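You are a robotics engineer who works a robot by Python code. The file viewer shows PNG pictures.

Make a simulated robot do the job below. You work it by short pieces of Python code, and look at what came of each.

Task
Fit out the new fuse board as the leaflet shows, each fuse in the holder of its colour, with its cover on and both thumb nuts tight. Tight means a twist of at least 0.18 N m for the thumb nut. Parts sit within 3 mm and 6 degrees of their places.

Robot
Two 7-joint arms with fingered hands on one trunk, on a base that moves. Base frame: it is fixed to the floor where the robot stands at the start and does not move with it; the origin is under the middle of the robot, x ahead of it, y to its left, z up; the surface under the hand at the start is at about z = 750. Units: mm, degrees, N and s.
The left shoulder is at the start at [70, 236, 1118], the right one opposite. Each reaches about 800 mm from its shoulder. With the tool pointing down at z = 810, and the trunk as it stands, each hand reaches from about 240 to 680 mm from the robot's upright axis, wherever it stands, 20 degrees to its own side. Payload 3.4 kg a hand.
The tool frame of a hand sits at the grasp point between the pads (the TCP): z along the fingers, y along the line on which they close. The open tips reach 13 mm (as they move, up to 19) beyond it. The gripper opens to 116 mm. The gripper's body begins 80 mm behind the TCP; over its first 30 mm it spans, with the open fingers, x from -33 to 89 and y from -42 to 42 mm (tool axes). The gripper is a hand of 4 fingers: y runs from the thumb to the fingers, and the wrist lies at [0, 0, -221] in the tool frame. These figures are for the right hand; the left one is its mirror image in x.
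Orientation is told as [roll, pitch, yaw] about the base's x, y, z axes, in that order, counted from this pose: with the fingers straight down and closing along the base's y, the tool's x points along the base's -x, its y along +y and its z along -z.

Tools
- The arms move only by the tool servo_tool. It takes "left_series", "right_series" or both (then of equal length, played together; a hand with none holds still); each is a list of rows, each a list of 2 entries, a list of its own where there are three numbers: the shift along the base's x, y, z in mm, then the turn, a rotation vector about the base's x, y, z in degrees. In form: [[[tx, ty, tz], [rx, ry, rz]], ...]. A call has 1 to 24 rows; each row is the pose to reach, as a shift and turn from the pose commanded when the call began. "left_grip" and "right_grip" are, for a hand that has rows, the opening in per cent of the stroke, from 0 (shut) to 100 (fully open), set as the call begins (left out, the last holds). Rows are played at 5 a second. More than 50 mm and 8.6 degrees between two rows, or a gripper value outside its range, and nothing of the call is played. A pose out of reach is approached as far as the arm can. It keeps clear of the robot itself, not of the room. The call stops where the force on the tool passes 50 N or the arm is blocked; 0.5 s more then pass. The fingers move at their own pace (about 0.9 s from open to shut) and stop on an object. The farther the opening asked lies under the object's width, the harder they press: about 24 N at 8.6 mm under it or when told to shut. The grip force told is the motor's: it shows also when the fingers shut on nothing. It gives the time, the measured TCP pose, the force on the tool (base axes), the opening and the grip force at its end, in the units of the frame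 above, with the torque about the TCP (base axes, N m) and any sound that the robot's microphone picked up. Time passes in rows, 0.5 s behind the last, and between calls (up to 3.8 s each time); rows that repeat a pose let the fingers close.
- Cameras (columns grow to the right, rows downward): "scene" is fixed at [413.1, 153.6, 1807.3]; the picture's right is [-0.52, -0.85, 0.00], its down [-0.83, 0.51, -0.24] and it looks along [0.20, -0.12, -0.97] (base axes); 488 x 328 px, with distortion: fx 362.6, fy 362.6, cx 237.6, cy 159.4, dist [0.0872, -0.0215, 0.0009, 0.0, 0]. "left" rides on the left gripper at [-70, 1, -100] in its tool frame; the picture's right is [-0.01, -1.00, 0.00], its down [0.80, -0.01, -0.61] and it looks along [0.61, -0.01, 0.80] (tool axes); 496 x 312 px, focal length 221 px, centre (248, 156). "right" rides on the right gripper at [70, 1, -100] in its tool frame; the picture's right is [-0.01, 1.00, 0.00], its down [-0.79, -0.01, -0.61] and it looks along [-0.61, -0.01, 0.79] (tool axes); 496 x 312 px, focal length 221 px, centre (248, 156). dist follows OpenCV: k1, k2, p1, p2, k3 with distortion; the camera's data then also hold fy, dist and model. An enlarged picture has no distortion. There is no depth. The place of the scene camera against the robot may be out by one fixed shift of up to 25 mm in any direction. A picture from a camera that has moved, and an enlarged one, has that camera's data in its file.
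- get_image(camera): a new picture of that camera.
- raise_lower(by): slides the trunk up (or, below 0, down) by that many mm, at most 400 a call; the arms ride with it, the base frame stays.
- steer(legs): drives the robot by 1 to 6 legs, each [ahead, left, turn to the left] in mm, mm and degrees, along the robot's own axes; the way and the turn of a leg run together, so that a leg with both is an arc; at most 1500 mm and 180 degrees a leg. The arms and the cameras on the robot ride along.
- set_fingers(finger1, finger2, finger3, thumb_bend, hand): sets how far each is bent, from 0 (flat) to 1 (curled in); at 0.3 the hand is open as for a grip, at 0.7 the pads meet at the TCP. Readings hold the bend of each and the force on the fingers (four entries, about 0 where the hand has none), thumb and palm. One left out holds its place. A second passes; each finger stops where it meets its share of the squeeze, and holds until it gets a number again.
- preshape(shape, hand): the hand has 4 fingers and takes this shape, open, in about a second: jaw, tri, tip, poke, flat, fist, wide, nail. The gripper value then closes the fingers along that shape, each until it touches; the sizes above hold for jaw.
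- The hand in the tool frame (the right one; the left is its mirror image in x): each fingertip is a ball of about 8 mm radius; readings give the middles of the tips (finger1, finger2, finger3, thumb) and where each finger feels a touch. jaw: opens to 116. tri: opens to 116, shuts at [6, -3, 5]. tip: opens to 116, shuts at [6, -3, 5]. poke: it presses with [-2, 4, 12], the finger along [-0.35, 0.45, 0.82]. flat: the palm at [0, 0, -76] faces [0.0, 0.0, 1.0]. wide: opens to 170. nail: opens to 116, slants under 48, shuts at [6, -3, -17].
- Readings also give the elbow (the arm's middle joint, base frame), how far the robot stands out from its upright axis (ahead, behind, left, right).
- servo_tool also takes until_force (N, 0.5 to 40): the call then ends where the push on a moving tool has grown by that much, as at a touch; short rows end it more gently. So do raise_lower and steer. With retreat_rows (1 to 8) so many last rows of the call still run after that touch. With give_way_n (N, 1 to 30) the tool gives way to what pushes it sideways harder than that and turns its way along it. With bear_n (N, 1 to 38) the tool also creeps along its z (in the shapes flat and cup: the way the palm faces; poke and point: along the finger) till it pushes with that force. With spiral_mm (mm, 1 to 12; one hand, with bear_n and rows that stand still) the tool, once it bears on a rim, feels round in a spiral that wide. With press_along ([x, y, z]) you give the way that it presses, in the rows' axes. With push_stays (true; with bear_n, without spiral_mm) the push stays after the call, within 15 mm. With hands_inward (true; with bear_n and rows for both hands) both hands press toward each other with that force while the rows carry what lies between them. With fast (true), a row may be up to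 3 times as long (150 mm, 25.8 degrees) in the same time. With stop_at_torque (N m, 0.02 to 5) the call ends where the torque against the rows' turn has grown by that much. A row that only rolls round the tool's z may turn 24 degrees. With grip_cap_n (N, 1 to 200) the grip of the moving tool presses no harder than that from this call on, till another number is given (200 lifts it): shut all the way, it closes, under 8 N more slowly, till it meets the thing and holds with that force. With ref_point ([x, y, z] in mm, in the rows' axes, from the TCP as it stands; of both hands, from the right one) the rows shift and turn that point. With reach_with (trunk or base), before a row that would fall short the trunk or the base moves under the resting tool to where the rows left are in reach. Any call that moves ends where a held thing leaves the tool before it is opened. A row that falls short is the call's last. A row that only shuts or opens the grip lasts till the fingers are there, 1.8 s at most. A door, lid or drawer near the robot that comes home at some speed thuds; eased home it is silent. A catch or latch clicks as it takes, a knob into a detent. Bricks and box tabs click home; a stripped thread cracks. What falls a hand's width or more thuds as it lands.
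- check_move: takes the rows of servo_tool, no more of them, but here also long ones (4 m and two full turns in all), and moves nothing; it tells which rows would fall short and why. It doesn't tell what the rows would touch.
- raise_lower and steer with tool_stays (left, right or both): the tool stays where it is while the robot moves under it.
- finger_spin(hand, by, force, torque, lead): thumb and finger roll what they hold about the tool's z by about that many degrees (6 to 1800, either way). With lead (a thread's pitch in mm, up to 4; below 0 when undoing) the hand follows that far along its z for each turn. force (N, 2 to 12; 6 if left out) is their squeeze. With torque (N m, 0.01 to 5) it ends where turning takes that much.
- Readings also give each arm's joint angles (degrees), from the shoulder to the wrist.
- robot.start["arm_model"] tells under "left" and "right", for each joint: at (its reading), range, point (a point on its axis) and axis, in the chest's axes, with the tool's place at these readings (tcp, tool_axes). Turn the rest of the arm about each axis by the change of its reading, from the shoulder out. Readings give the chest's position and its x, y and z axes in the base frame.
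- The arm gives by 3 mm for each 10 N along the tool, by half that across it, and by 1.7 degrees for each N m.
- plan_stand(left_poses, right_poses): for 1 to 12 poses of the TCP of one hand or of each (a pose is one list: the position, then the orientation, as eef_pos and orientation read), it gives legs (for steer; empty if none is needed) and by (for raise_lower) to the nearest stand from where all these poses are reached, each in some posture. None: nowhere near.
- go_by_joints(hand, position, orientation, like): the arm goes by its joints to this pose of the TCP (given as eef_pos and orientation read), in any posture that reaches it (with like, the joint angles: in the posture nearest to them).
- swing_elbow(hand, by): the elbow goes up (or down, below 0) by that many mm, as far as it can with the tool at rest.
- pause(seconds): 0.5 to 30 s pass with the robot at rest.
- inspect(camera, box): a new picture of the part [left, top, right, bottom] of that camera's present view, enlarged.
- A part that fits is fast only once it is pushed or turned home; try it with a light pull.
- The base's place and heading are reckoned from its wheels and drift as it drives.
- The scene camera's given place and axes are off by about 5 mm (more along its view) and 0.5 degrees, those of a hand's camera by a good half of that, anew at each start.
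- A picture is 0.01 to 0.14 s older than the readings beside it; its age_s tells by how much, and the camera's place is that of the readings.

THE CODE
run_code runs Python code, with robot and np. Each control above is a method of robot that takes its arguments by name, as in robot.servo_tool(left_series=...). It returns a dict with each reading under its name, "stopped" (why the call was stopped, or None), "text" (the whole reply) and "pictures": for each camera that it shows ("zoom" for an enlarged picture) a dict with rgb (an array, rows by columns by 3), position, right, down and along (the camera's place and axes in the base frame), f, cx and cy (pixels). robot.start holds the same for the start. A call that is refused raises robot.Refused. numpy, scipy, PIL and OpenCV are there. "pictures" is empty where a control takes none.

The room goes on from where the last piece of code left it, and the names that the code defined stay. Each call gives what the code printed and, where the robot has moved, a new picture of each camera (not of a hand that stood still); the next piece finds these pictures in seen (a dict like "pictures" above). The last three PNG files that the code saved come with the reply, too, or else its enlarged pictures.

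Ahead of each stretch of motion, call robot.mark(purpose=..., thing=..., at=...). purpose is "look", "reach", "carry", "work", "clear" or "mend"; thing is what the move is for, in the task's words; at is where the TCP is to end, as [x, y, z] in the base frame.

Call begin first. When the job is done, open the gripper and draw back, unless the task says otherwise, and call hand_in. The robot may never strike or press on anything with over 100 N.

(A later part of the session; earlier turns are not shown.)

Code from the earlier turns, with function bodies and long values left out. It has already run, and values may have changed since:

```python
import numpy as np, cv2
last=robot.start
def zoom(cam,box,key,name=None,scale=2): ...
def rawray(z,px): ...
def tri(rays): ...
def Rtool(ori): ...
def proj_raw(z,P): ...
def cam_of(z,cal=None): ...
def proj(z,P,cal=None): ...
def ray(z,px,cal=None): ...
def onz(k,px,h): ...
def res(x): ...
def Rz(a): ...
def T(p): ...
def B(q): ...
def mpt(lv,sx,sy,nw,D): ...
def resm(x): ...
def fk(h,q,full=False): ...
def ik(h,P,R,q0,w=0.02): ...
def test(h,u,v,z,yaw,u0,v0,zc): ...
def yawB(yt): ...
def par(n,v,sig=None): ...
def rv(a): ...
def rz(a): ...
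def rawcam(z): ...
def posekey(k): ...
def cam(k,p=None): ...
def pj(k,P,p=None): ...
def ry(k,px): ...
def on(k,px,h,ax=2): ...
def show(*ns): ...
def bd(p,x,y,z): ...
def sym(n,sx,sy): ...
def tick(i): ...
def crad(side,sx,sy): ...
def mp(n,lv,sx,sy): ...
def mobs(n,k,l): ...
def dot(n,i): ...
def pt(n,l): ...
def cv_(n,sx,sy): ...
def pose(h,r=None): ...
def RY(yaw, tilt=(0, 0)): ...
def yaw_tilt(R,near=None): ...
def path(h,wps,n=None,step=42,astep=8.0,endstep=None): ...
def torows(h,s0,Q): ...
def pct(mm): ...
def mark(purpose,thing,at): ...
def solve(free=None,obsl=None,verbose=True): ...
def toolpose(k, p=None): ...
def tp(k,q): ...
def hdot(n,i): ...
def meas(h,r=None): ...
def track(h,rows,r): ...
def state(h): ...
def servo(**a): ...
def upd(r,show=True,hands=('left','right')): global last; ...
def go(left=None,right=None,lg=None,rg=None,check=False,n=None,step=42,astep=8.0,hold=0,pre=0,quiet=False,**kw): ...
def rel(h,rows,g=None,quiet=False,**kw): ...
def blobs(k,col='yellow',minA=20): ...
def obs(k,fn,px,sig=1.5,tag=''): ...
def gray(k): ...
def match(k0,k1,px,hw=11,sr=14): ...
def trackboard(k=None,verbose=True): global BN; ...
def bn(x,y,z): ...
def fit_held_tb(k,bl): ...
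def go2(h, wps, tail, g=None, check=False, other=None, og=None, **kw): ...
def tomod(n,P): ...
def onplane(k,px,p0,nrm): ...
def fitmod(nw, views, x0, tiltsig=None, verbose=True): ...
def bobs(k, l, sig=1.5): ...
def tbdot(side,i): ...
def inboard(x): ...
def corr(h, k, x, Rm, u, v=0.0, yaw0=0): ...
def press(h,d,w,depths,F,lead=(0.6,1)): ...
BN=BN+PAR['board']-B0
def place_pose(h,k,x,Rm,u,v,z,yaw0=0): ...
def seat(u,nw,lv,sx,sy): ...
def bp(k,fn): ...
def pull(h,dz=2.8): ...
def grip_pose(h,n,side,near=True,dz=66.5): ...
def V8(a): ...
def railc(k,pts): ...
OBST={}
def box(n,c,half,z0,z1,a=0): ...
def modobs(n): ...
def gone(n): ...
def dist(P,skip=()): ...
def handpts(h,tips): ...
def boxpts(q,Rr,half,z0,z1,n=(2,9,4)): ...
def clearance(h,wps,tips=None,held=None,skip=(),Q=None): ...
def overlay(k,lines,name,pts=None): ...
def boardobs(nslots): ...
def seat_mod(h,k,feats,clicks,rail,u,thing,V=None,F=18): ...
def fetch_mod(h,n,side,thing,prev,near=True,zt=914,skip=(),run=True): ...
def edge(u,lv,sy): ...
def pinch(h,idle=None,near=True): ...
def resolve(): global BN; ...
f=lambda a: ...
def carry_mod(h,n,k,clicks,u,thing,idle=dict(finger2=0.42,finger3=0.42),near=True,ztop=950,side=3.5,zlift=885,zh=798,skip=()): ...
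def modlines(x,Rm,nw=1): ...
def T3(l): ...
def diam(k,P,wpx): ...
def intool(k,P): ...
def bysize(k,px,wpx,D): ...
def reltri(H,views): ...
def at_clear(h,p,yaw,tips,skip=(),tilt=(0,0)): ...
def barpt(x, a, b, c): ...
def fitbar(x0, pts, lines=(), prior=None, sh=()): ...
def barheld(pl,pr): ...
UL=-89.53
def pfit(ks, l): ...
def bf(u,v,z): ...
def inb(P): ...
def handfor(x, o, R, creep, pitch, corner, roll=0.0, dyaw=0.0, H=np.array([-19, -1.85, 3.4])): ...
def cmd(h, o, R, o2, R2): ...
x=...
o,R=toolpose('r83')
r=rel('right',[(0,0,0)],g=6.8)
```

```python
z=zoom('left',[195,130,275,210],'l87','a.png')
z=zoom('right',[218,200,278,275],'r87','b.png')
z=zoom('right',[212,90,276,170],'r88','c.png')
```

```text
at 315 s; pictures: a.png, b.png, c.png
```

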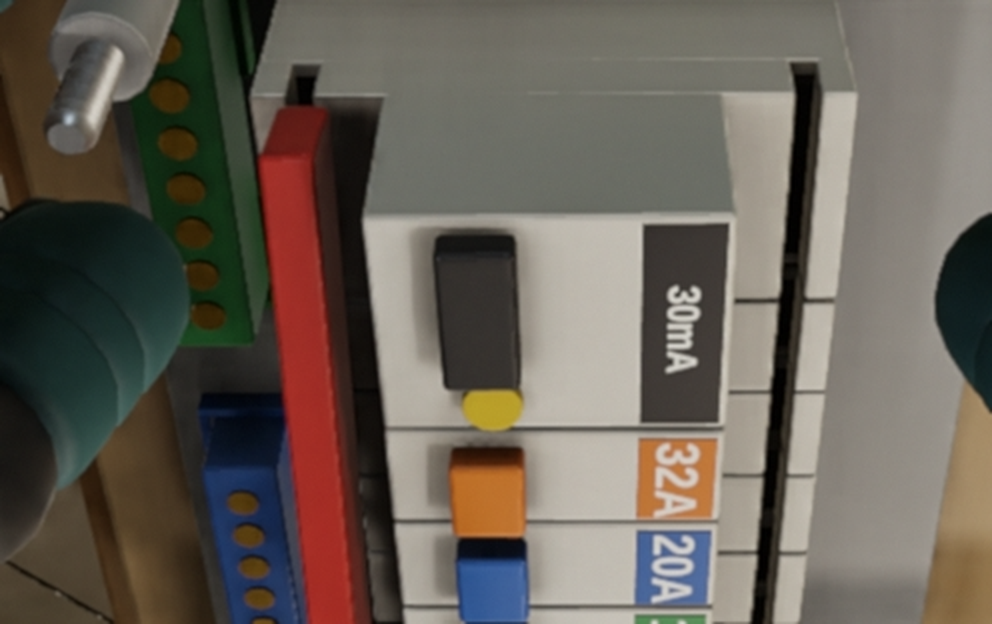

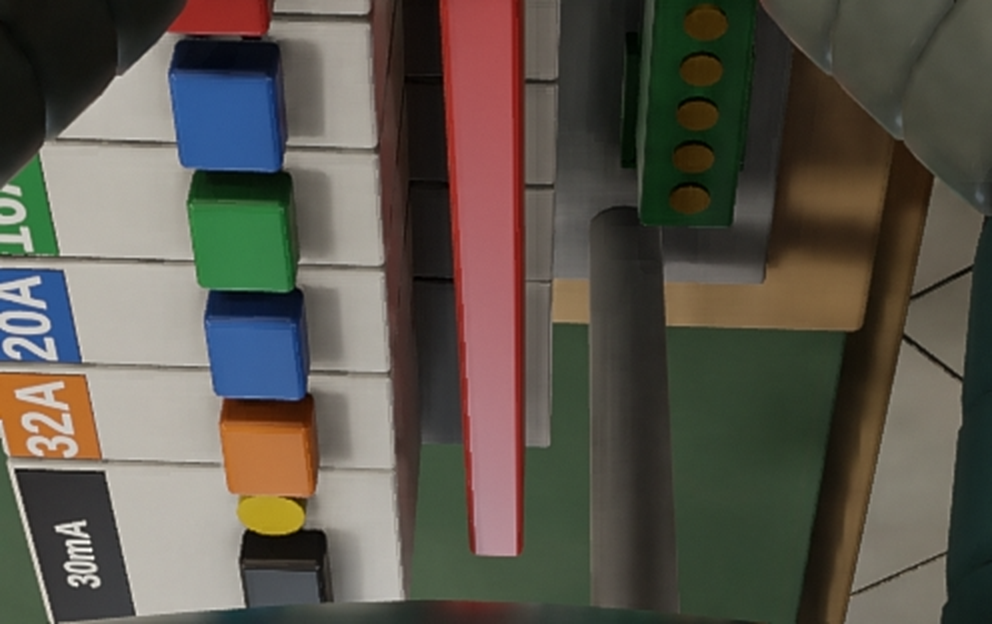

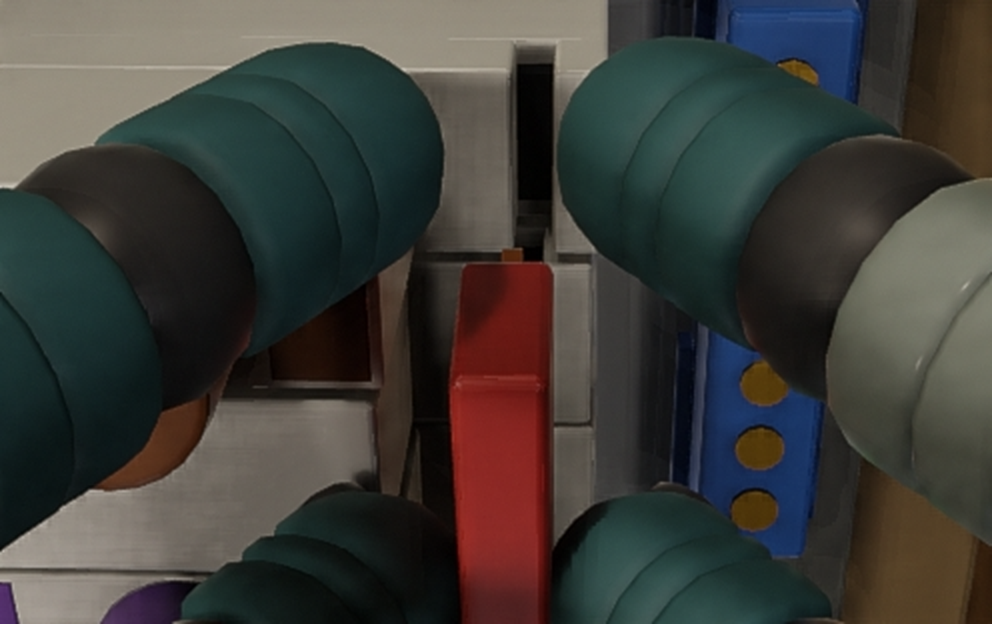

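```python
pfit(['r87'],[('r87',edge(UL,'s',-1),(550,446),1.5),('r87',edge(-54,'s',-1),(552,282),2),('r87',edge(-36,'s',-1),(554,186),2),('r87',edge(-18,'s',-1),(557,82),2),('r87',edge(-54,'n',-1),(393,469),2),('r87',edge(-36,'n',-1),(389,372),2),('r87',edge(0,'n',-1),(377,148),2),('r88',edge(54,'s',-1),(594,425),2),('r88',edge(72,'s',-1),(592,260),3)])
x=fitbar(np.array([-4,-30,875,0,-8,0.]),
 [('l77',(-1,-1,0),(260,156),1.5),('l77',(-1,1,0),(314,156),1.5),('l77',(-1,-1,14),(277,108),1.5),('l77',(-1,1,14),(329,107),1.5),
  ('r88',(1,1,0),(449,379),2),('r88',(1,-1,0),(548,379),2),('r88',(1,1,14),(461,264),2),('r88',(1,-1,14),(551,264),2),('r87',(-1,1,0),(472,555),1.5),('r87',(-1,-1,0),(524,555),1.5)],
 [('r87',(1,0),(440,5),1.5),('r88',(1,0),(460,615),2),('r87',(-1,0),(523,5),2),('l77',(-1,0),(303,620),1.5),('l77',(1,14),(371,620),1.5)])
o,R=toolpose('r87');print(o,yaw_tilt(R,90))
print('board: left tooth tip',inb(barpt(x,-.92,0,22)),'corner',inb(barpt(x,-1,0,14)),'right',inb(barpt(x,1,0,22)),'top right',inb(barpt(x,1,0,0)))
print('tooth',inb(on('r88',(512,249),barpt(x,.95,0,22)[2])),'slot',[inb(on('r88',p,836.9)).round(2) for p in [(511,71),(557,71),(512,245),(556,245)]])
```

```text
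pose_right_526.5_-108.4_979.6 [ 1.24 -1.4   2.    0.04  0.07 -0.03] res [-0.5  0.5  0.2 -0.7  0.1 -0.5 -0.4 -0.8  1.1  0.2  0.1  0.7 -0.8  0.4 -0.4  0.2  1.4 -0.4]
bar [ -6.83 -30.03 866.13   0.92  -9.35   0.39] +- [0.09 0.05 0.1  0.38 0.07 0.04]
 res [-0.9 -0.5 -2.1 -0.2  0.9 -0.1 -0.8  0.8  1.   0.6 -1.   0.8  0.1 -0.9 -1.2 -0.7 -0.9 -0.4 -2.1  0.2 -1.2 -1.7  2.3  1.5 -2.1]
[ 74.65 -29.79 877.27] (np.float64(90.3565408895164), array([ 2.15, -3.8 ]))
board: left tooth tip [-79.69 -32.76 831.27] corner [-87.94 -32.88 838.02] right [ 87.02 -32.81 858.71] top right [ 83.45 -33.15 880.42]
tooth [ 82.79 -33.05 858.  ] slot [array([ 89.87, -32.07, 836.9 ]), array([ 89.9 , -36.08, 836.9 ]), array([ 73.32, -31.99, 836.9 ]), array([ 73.37, -36.06, 836.9 ])]
at 315 s; pictures: none, as the robot has not moved
```

```python
r=rel('right',[(0,-0.5,0)],quiet=True)
print(r['right_finger forces'])
r=rel('right',[(0,0,0)],g=10.5)
print(r['right_fingertips'])
z=zoom('left',[195,130,275,210],'l89','a.png')
z=zoom('right',[200,80,296,280],'r89','b.png')
z=zoom('scene',[214,135,294,185],'s89','c.png')
```

```text
[0.1, 0.3, 0.3, 0.0, 0.1, 0.0]
t 315.7 stopped: 
  > stops so far: 1, the hardest at 54 N
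  right meas [ 75.77 -30.27 878.1 ] est [ 75.49 -30.48 878.04] yaw 90.5 tilt [ 2.03 -3.68] F [-0.4, 0.0, -0.9] Tq [-0.02, 0.02, 0.02] open 11.1 g 0.1 ff [0.1, 0.0, 0.0, 0.1, 0.1, 0.0] q7 80.8
[[19.2, 13.3, 5.6], [-18.3, 12.7, 4.9], [-19.0, -14.7, 3.4], [18.0, -14.3, 4.3]]
at 316 s; pictures: scene, right, a.png, b.png, c.png
```

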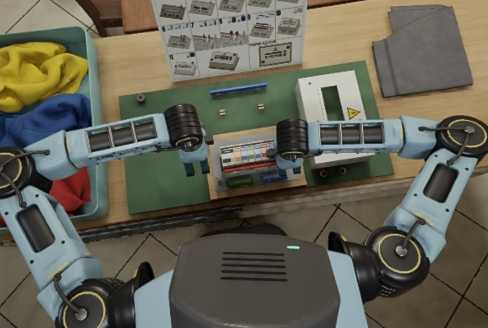

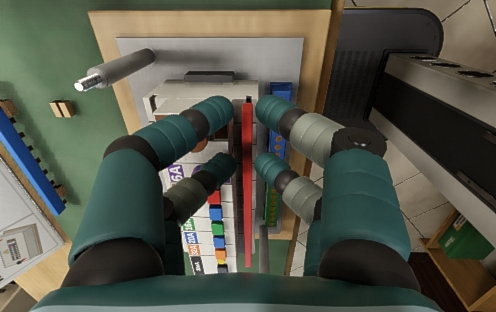

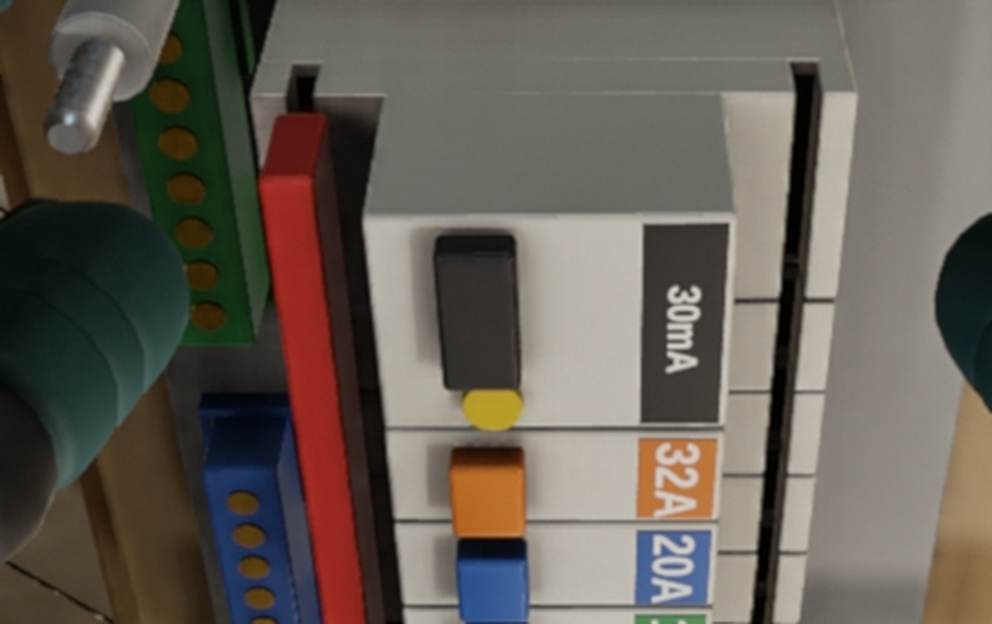

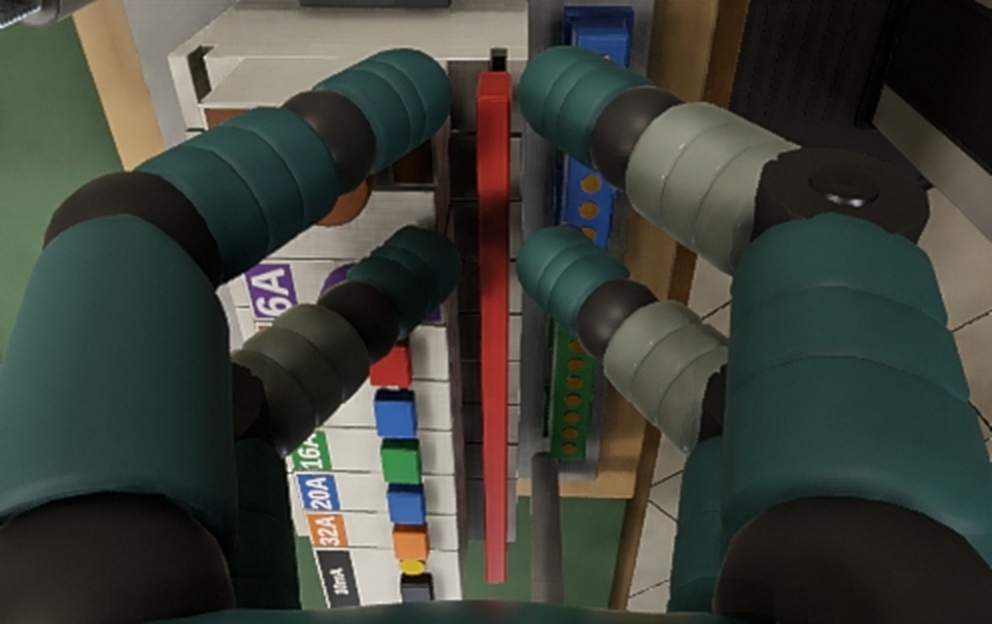

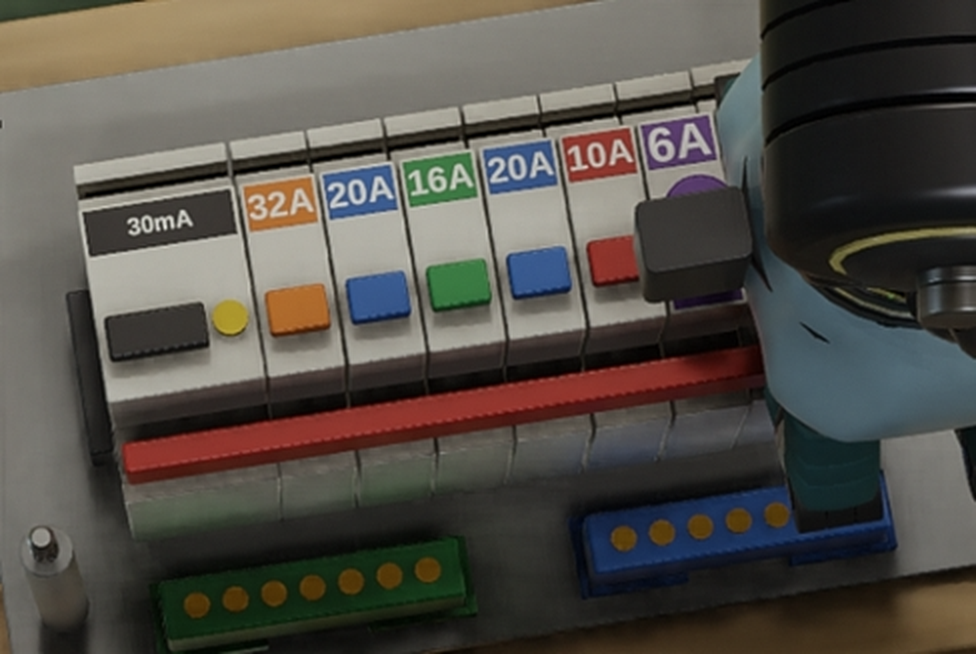

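```python
z=zoom('right',[218,200,278,275],'r90','b.png')
z=zoom('right',[224,85,274,135],'r91','c.png')
z=zoom('left',[205,190,265,250],'l90','a.png')
```

```text
at 316 s; pictures: b.png, c.png, a.png
```

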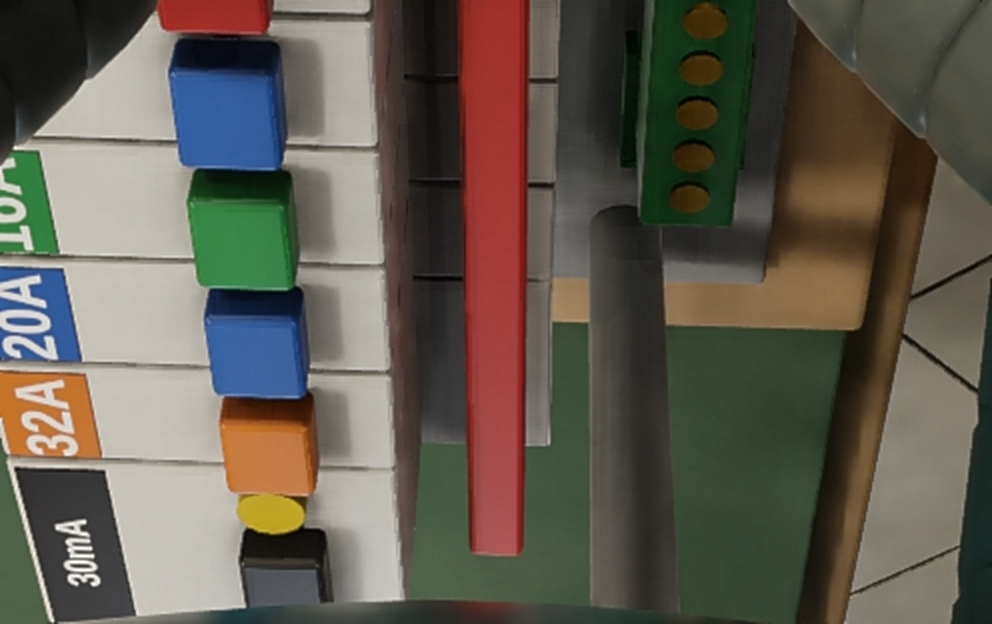

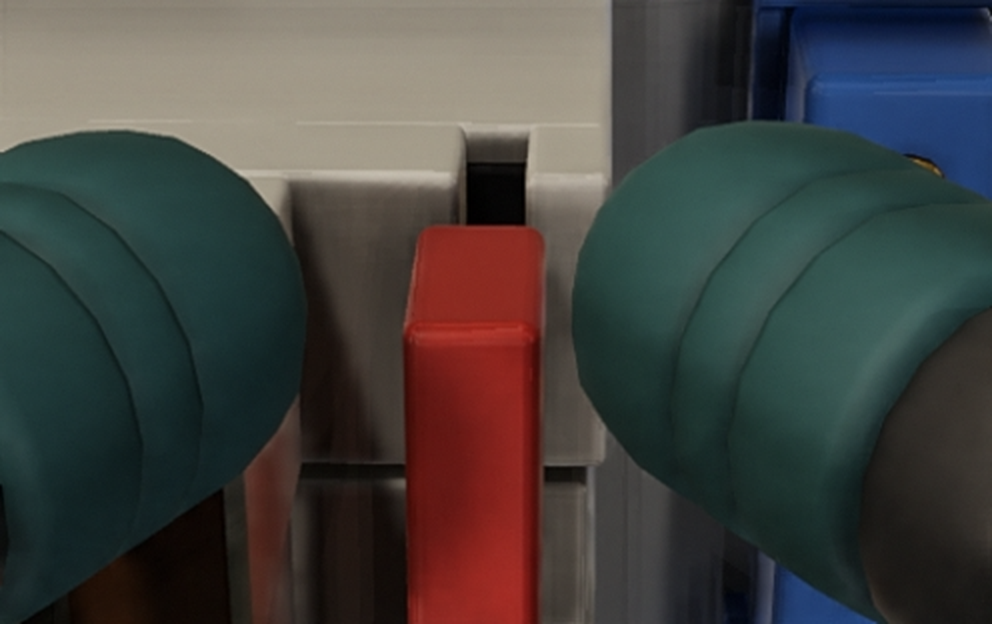

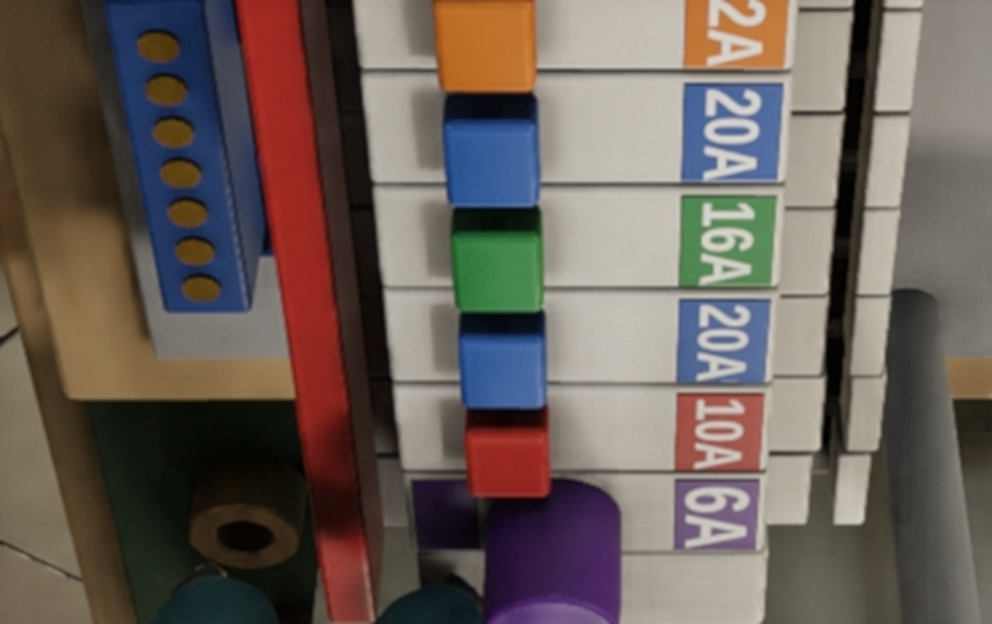

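```python
pfit(['r90'],[('r90',edge(UL,'s',-1),(550,445),1.5),('r90',edge(-54,'s',-1),(552,280),2),('r90',edge(-36,'s',-1),(554,185),2),('r90',edge(-18,'s',-1),(557,80),2),('r90',edge(-54,'n',-1),(393,467),2),('r90',edge(-36,'n',-1),(389,371),2),('r90',edge(0,'n',-1),(377,147),2),('r91',edge(72,'s',-1),(598,467),4)])
x=fitbar(np.array([-4,-30,855,0,0,0.]),
 [('l77',(-1,-1,0),(260,175),1.5),('l77',(-1,1,0),(314,175),1.5),('l77',(-1,-1,14),(278,114),1.5),('l77',(-1,1,14),(328,113),1.5),
  ('r91',(1,1,0),(402,327),3),('r91',(1,-1,0),(540,327),3),('r91',(1,1,14),(419,226),3),('r91',(1,-1,14),(545,226),3),('r90',(-1,1,0),(471,554),1.5),('r90',(-1,-1,0),(523,554),1.5),
  ('l90',(1,-1,0),(328,621),2),('l90',(1,1,0),(375,621),2)],
 [('r90',(1,0),(458,5),1.5),('r90',(-1,0),(528,5),2),('l77',(-1,0),(324,620),1.5),('l77',(1,14),(389,620),1.5)],sh=[('l90',15)])
print('ends top',inb(barpt(x,-1,0,0)),inb(barpt(x,1,0,0)),'bottom',inb(barpt(x,-1,0,14)),inb(barpt(x,1,0,14)))
o,R=toolpose('r90');print(o,yaw_tilt(R,90),state('right'))
```

```text
pose_right_526.5_-108.4_979.7 [ 0.62 -1.06  1.32  0.05  0.12  0.07] res [-0.7  0.5  0.3 -0.4  0.3 -0.8 -0.  -0.8  0.9  0.7  0.   0.5 -0.6 -0.1  0.2  0.3]
bar [ -3.55 -30.08 853.88   1.17  -0.54   0.24 -10.7   -5.64] +- [0.09 0.06 0.15 0.41 0.12 0.04]
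 res [-0.3 -0.2 -1.5  0.2  0.1 -1.3 -0.2 -0.2  1.5  0.1 -0.6  0.3 -0.6 -1.  -2.1 -0.8 -1.4 -0.2 -2.2  0.3  0.2 -0.2 -0.1  0.3 -0.4  1.4 -1.5 -4.4 -0.7 -0.4]
ends top [-88.1  -33.05 853.05] [ 87.89 -33.34 854.71] bottom [-87.97 -32.76 839.05] [ 88.03 -33.06 840.72]
[ 73.91 -29.54 876.76] (np.float64(90.46240155638696), array([ 2.18, -3.73])) [ 75.49 -30.48 878.04  90.52   2.05  -3.74]
at 316 s; pictures: none, as the robot has not moved
```

```python
go(left=[(-120,120,900,90),(-99,233.8,830,90),(-99,233.8,787.5,90)],check=True)
go(right=[(76,-30,915,90,0,0),(88,120,915,90),(90,233.8,830,90),(90,233.8,787.5,90)],check=True)
print(last['chest'] if 'chest' in last else [k for k in last if 'chest' in k])
z=zoom('scene',[200,78,290,118],'s92','a.png')
z=zoom('scene',[120,80,170,114],'s93','b.png')
```

```text
9 rows; ['left hand would fall short: row 7, 8, 9 (row 7: the arm is stretched; short by 12.0 mm and 0.0 degrees; the last pose is in reach with the trunk moved by -100.0 mm; with reach_with the robot looks for a place from which the rows are in reach)']
11 rows; ['every row is in reach']
['chest position', 'chest axes']
at 316 s; pictures: scene, a.png, b.png
```

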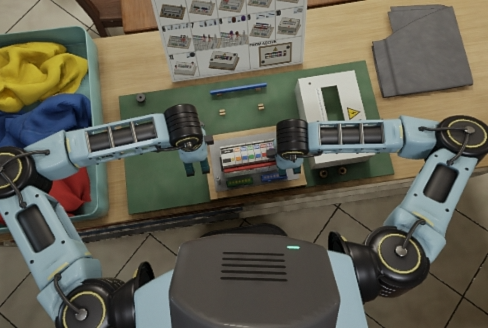

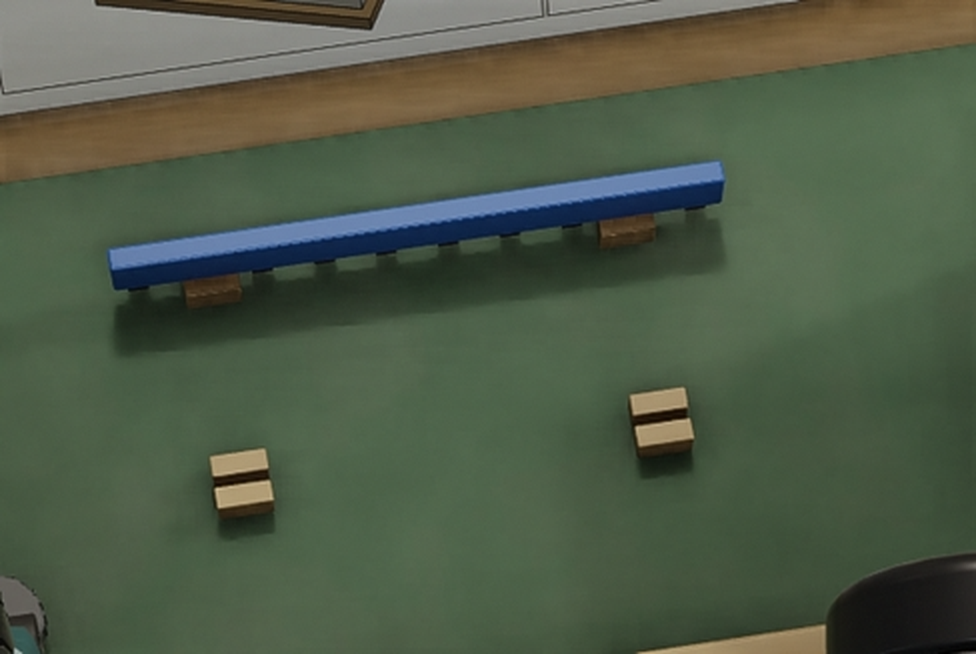

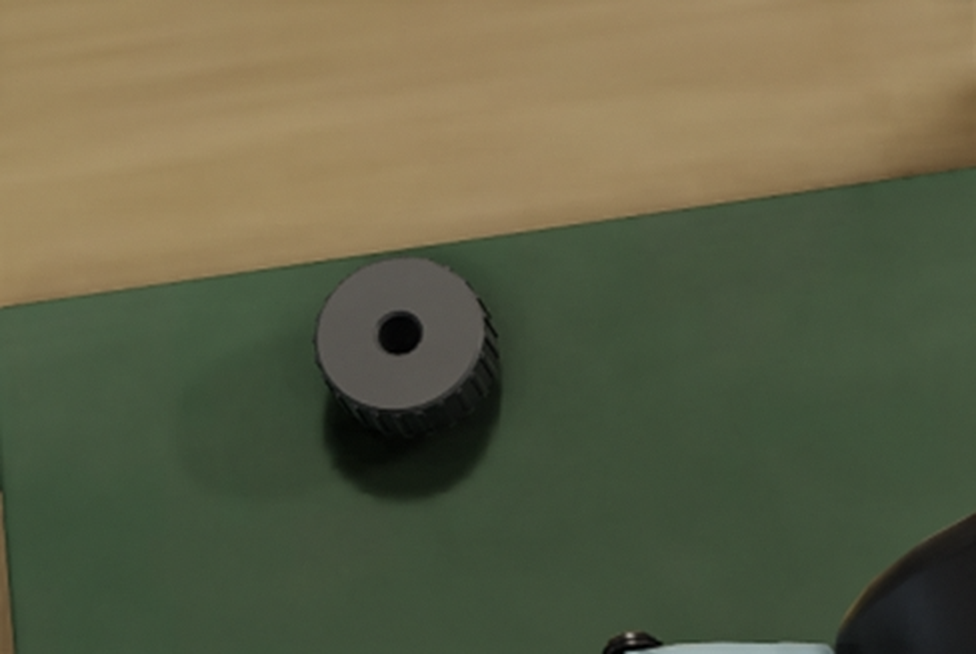

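```python
print('leaf bottom',on('s92',(0,114),761),on('s92',(800,2),761))
print('bar top',[on('s92',p,785.5).round(1) for p in [(109,251),(111,268),(721,162),(724,180)]])
print('nut1',on('s93',(400,333),775.5),on('s93',(316,333),775.5),on('s93',(484,333),775.5))
print(last['chest position'],last['right_elbow'] if 'right_elbow' in last else [k for k in last if 'elbow' in k])
wps=[(76,-29,905,90,1,-2),(80,40,925,90,0,0),(89,170,895,90,0,0),(89.8,233.8,830,90,0,0),(89.8,233.8,803,90,0,0)]
OBST.pop('redbar',None);box('B_red',bn(0,-33.2,0),(88,3.3),837,855,BN[2])
OBST['leaf']=(np.array([-20.,325.]),np.array([240.,28.]),760,800,0);box('leaf2',(-20,345),(240,30),800,1000)
clearance('right',wps,tips=[[19,18.5,4],[-19,18.5,4],[-19,-18.5,4],[19,-18.5,4]])
clearance('right',wps)
```

```text
leaf bottom [-126.38  295.95  761.  ] [110.22 295.37 761.  ]
bar top [array([-100. ,  237. ,  785.5]), array([-100.2,  231.8,  785.5]), array([ 75.2, 237.4, 785.5]), array([ 75.1, 231.8, 785.5])]
nut1 [-313.51  252.5   775.5 ] [-326.81  254.56  775.5 ] [-300.21  250.44  775.5 ]
[306.3, 219.9, 1191.2] [365.6, -274.2, 1128.8]
clear: [(np.float64(-1.3), 'fuseP', [76.0, -30.0, 881.0, 90.0]), (np.float64(11.2), 'bluebar', [90.0, 234.0, 803.0, 90.0]), (np.float64(23.1), 'leaf2', [90.0, 234.0, 831.0, 90.0]), (np.float64(31.7), 'fuseB', [79.0, 14.0, 923.0, 90.0])]
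clear: [(np.float64(0.8), 'fuseP', [76.0, -30.0, 881.0, 90.0]), (np.float64(6.6), 'bluebar', [90.0, 234.0, 803.0, 90.0]), (np.float64(24.2), 'leaf2', [90.0, 234.0, 831.0, 90.0]), (np.float64(25.8), 'fuseB', [77.0, -12.0, 916.0, 90.0])]
at 316 s; pictures: none, as the robot has not moved
```

```python
wps=[(77,-33,897,90,1.5,-3),(79,-10,922,90,0.5,-1),(83,70,922,90,0,0),(89,190,875,90,0,0),(89.5,233.6,803,90,0,0)]
tips=[[19,16.5,4],[-19,16.5,4],[-19,-16.5,4],[19,-16.5,4]]
c=clearance('right',wps,tips=tips)
mark('reach','blue busbar',(89.5,233.6,787.5))
if c>-1:
    r=go2('right',wps,(24,9,2,0),g=17)
    z=zoom('right',[190,110,306,280],'r93','a.png')
    z=zoom('right',[222,105,270,165],'r94','b.png')
```

```text
clear: [(np.float64(0.3), 'fuseP', [76.0, -31.0, 880.0, 90.0]), (np.float64(9.6), 'bluebar', [89.0, 234.0, 803.0, 90.0]), (np.float64(28.2), 'fuseB', [79.0, -18.0, 919.0, 90.0]), (np.float64(36.6), 'B_post1', [84.0, 84.0, 921.0, 90.0])]
t 318.7 stopped: 
  > stops so far: 1, the hardest at 54 N
  right meas [ 88.38 233.7  803.1 ] est [ 89.16 233.63 803.03] yaw 90.2 tilt [-0.   0.1] F [0.1, -1.0, 0.7] Tq [-0.01, 0.01, -0.01] open 16.9 g 0.0 ff [0.0, 0.0, 0.0, 0.1, 0.0, 0.0] q7 28.7
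at 319 s; pictures: scene, right, a.png, b.png
```

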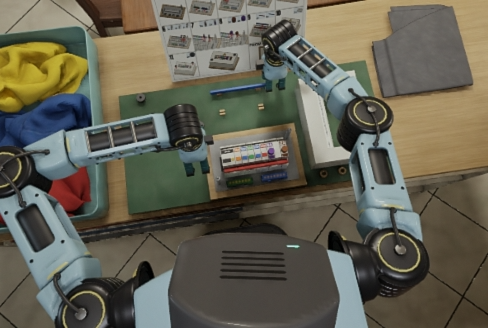

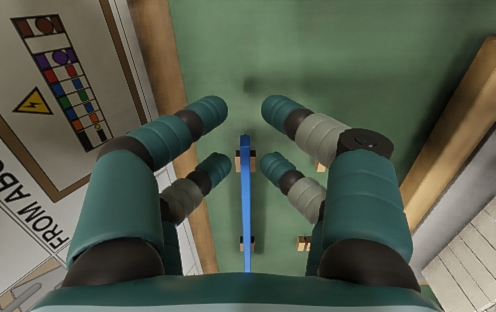

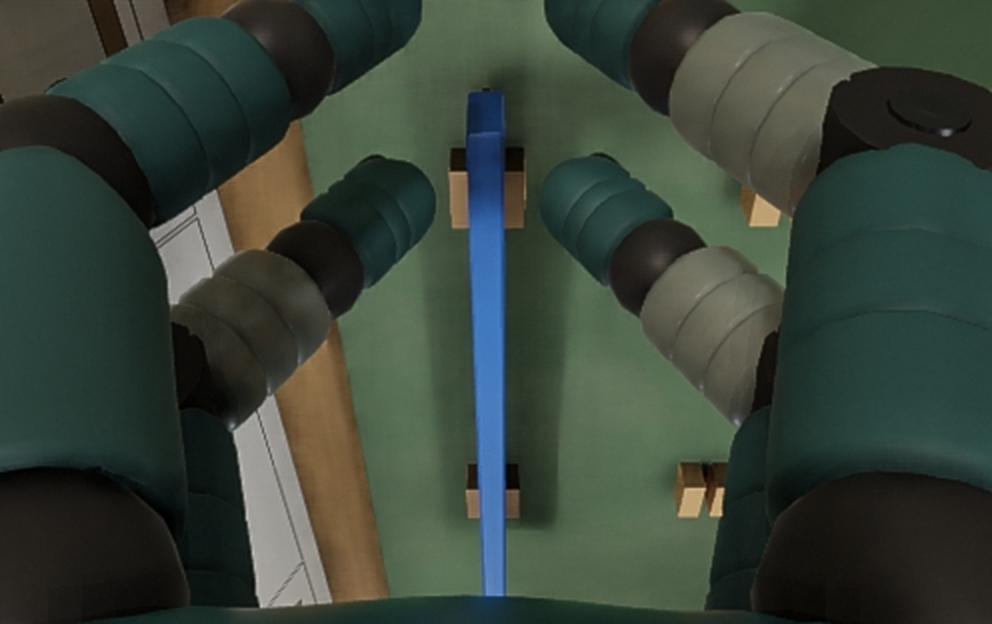

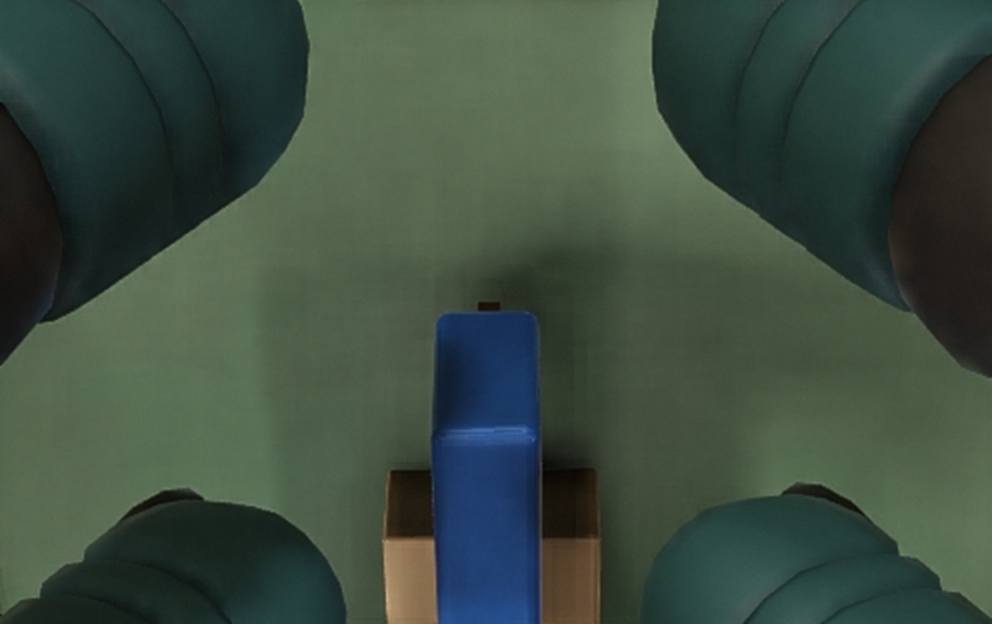

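```python
for px in [(431,433),(541,431)]:print(intool('r94',on('r94',px,785.5)),on('r94',px,785.5))
print(intool('r94',on('r94',(487,312),771.5)),intool('r93',on('r93',(494,595),785.5)))
print(toolpose('r94')[0],last['right_fingertips'])
# same for the red bar, for comparison
print(intool('r70',on('r70',(487,135),785.5)),toolpose('r70')[0])
```

```text
[-12.75  -3.86  15.93] [ 74.81 237.9  785.5 ]
[-12.64   3.02  15.93] [ 74.91 231.02 785.5 ]
[-12.67  -0.51  29.93] [-186.37   -0.27   16.2 ]
[ 87.58 234.03 801.41] [[18.7, 15.9, 4.7], [-19.3, 17.6, 4.4], [-18.9, -16.2, 4.2], [17.1, -17.0, 5.4]]
[ 5.96 -0.01 15.89] [ 68.72 169.39 801.36]
at 319 s; pictures: none, as the robot has not moved
```

```python
r=rel('right',[(0.6,-0.2,-6),(0.8,-0.3,-11.5),(0.8,-0.3,-14.6),(0.8,-0.3,-15.5)],until_force=6)
if not r['stopped']:
    r=pinch('right',None,near=False)
    z=zoom('right',[212,115,276,195],'r95','a.png')
    ff=r['right_finger forces']
    if min(ff[1],ff[2])>15:
        mark('carry','blue busbar',(97,37,880))
        r=rel('right',[(0,0,3),(0,0,9),(0,0,18),(0,0,30),(0,0,44)],until_force=10)
        print(r['right_fingertips'])
        z=zoom('right',[190,110,306,280],'r96','b.png')
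        z=zoom('scene',[200,74,290,114],'s96','c.png')
```

```text
t 319.8 stopped: 
  > stops so far: 1, the hardest at 54 N
  right meas [ 88.55 234.32 786.7 ] est [ 89.54 233.63 787.28] yaw 90.2 tilt [-0.   0.1] F [1.0, 0.1, -0.2] Tq [-0.01, -0.02, -0.01] open 16.9 g 0.0 ff [0.1, 0.0, 0.0, 0.1, 0.0, 0.1] q7 26.9
pinch 0 [0.0, 21.0, 21.0, 0.0, 0.1, 0.0] [[18.6, 4.8, 4.7], [-19.2, 7.7, 4.6], [-19.5, -9.4, 4.6], [18.0, -4.9, 2.8]] [-0.5, -0.5, -0.6]
t 323.8 stopped: 
  > stops so far: 1, the hardest at 54 N
  right meas [ 88.85 234.12 832.  ] est [ 89.08 233.92 831.35] yaw 90.2 tilt [0. 0.] F [-0.3, 0.1, -0.5] Tq [-0.04, -0.02, 0.02] open 1.3 g 24.5 ff [0.0, 21.0, 21.0, 0.0, 0.1, 0.0] q7 31.1
[[18.6, 4.8, 4.7], [-19.2, 7.7, 4.6], [-19.5, -9.4, 4.6], [18.0, -4.9, 2.8]]
at 324 s; pictures: scene, right, a.png, b.png, c.png
```

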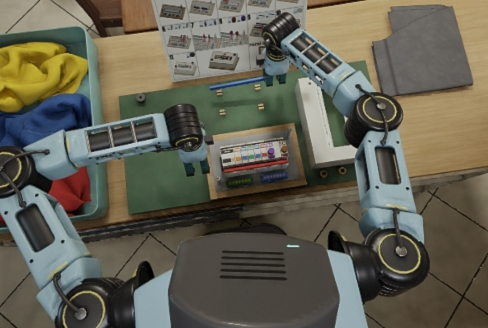

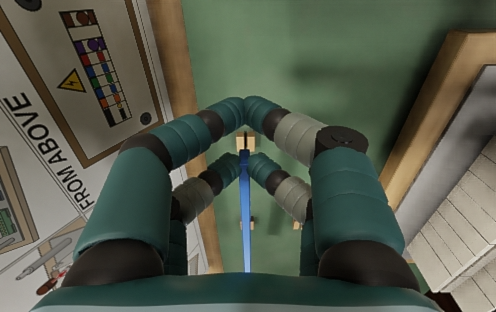

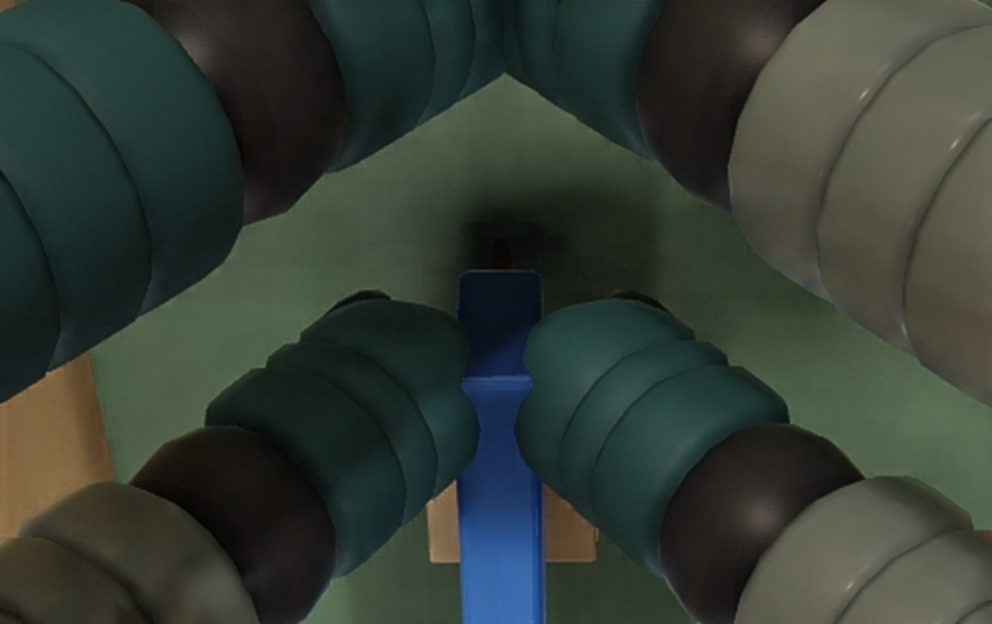

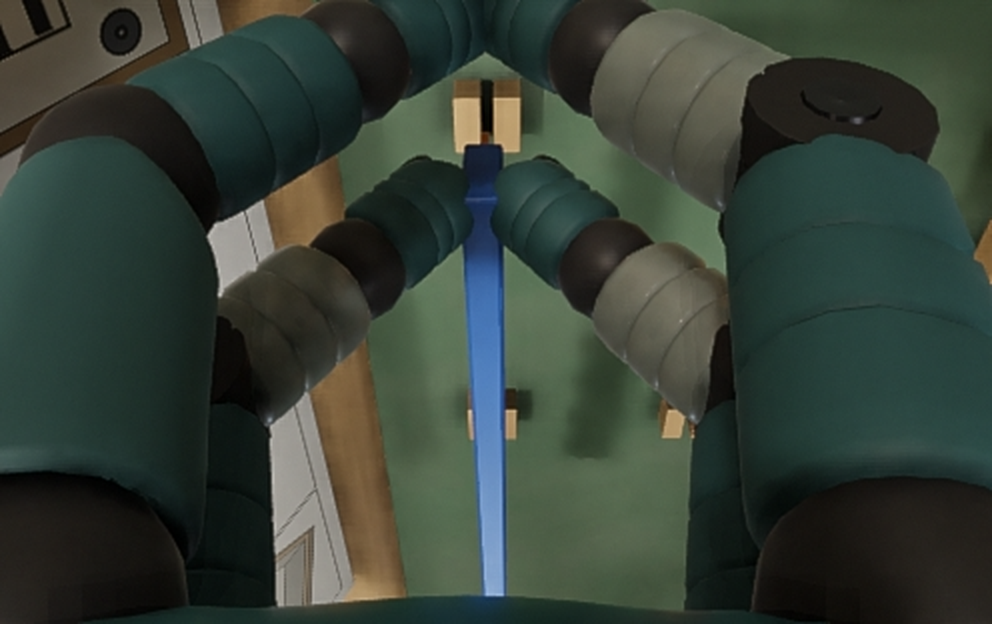

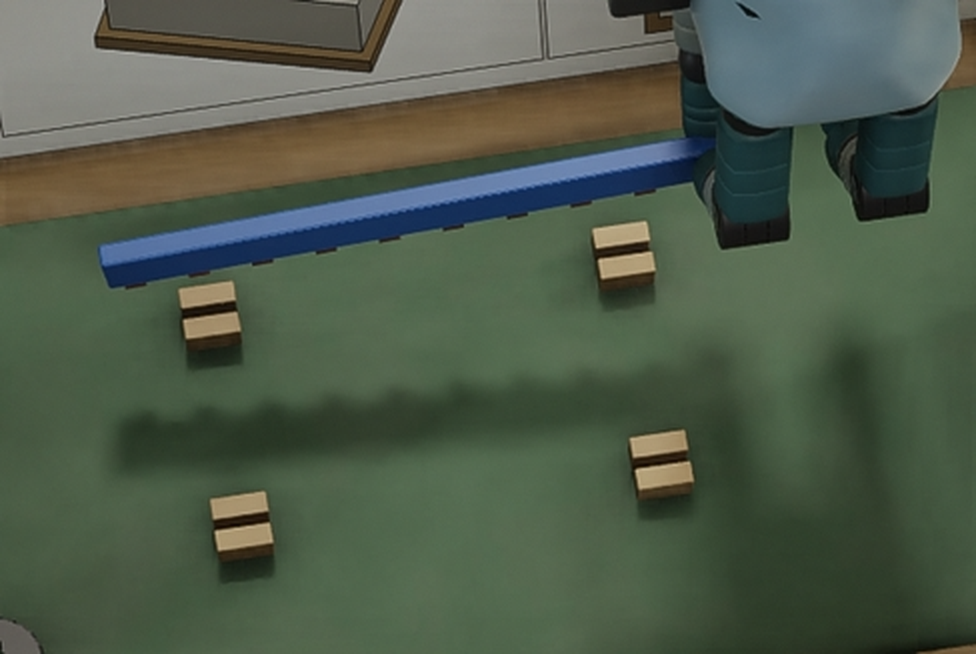

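```python
print(on('s92',(109,251),237,1),on('s96',(99,246),237,1),on('s96',(101,265),231.5,1),on('s92',(111,268),231.5,1))
z=zoom('left',[390,100,470,170],'l96','a.png')
print(last['left_eef_pos'])
```

```text
[-100.05  237.    785.49] [-100.21  237.    816.82] [-100.41  231.5   816.44] [-100.16  231.5   786.11]
[674.2, 141.1, 928.1]
at 324 s; pictures: a.png
```

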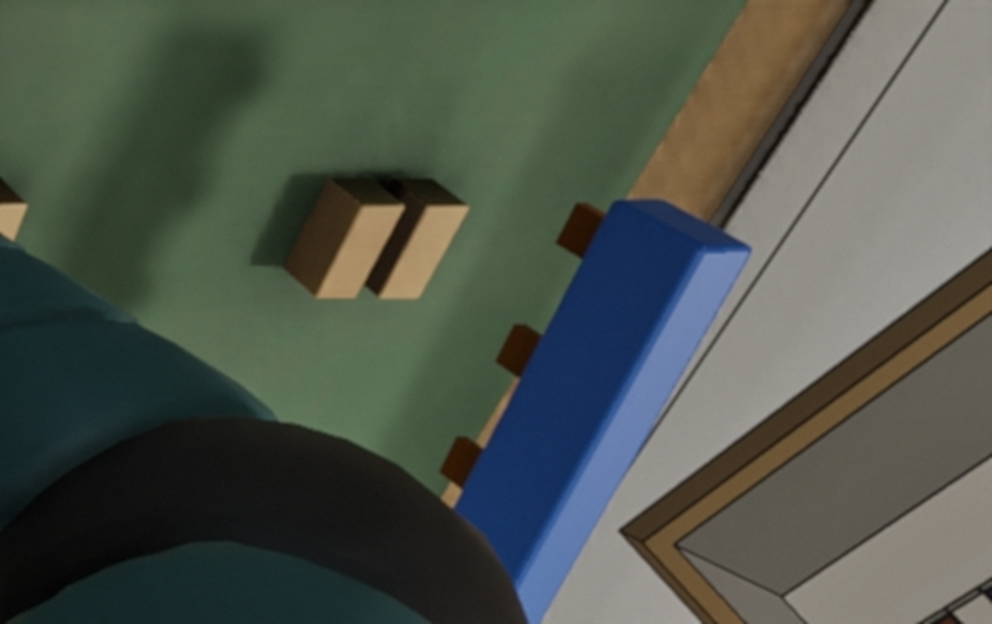

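```python
OBST.pop('bluebar',None)
held=barheld((-188,-0.5,28),(-12.5,-0.9,-0.5))
wps=[(91,205,880,90.1,0,0),(95,120,912,90.2,0,0),(97.7,37,912,90.3,0,0)]
c=clearance('right',wps,held=held,skip=('st_b-73',))
if c>3:
    r=go(right=wps)
    print(r['right_fingertips'])
    z=zoom('left',[215,125,295,205],'l97','a.png')
    z=zoom('right',[218,200,278,275],'r97','b.png')
    z=zoom('right',[212,115,276,195],'r98','c.png')
    z=zoom('left',[190,110,310,280],'l98')
    z=zoom('scene',[200,120,312,200],'s97')
```

```text
clear: [(np.float64(9.9), 'B_nose2', [98.0, 37.0, 912.0, 90.0]), (np.float64(22.6), 'B_post1', [97.0, 52.0, 912.0, 90.0]), (np.float64(26.2), 'leaf2', [89.0, 233.0, 833.0, 90.0]), (np.float64(51.9), 'cover', [91.0, 207.0, 878.0, 90.0])]
t 325.8 stopped: 
  > stops so far: 1, the hardest at 54 N
  right meas [ 98.27  37.11 911.  ] est [ 97.87  37.03 911.7 ] yaw 90.2 tilt [0.1 0. ] F [0.8, -0.1, 0.1] Tq [-0.06, -0.02, -0.01] open 1.3 g 24.0 ff [0.1, 21.0, 21.0, 0.0, 0.1, 0.1] q7 65.5
[[18.6, 4.8, 4.7], [-19.2, 7.7, 4.6], [-19.5, -9.4, 4.6], [18.0, -4.9, 2.8]]
at 326 s; pictures: scene, right, a.png, b.png, c.png
```

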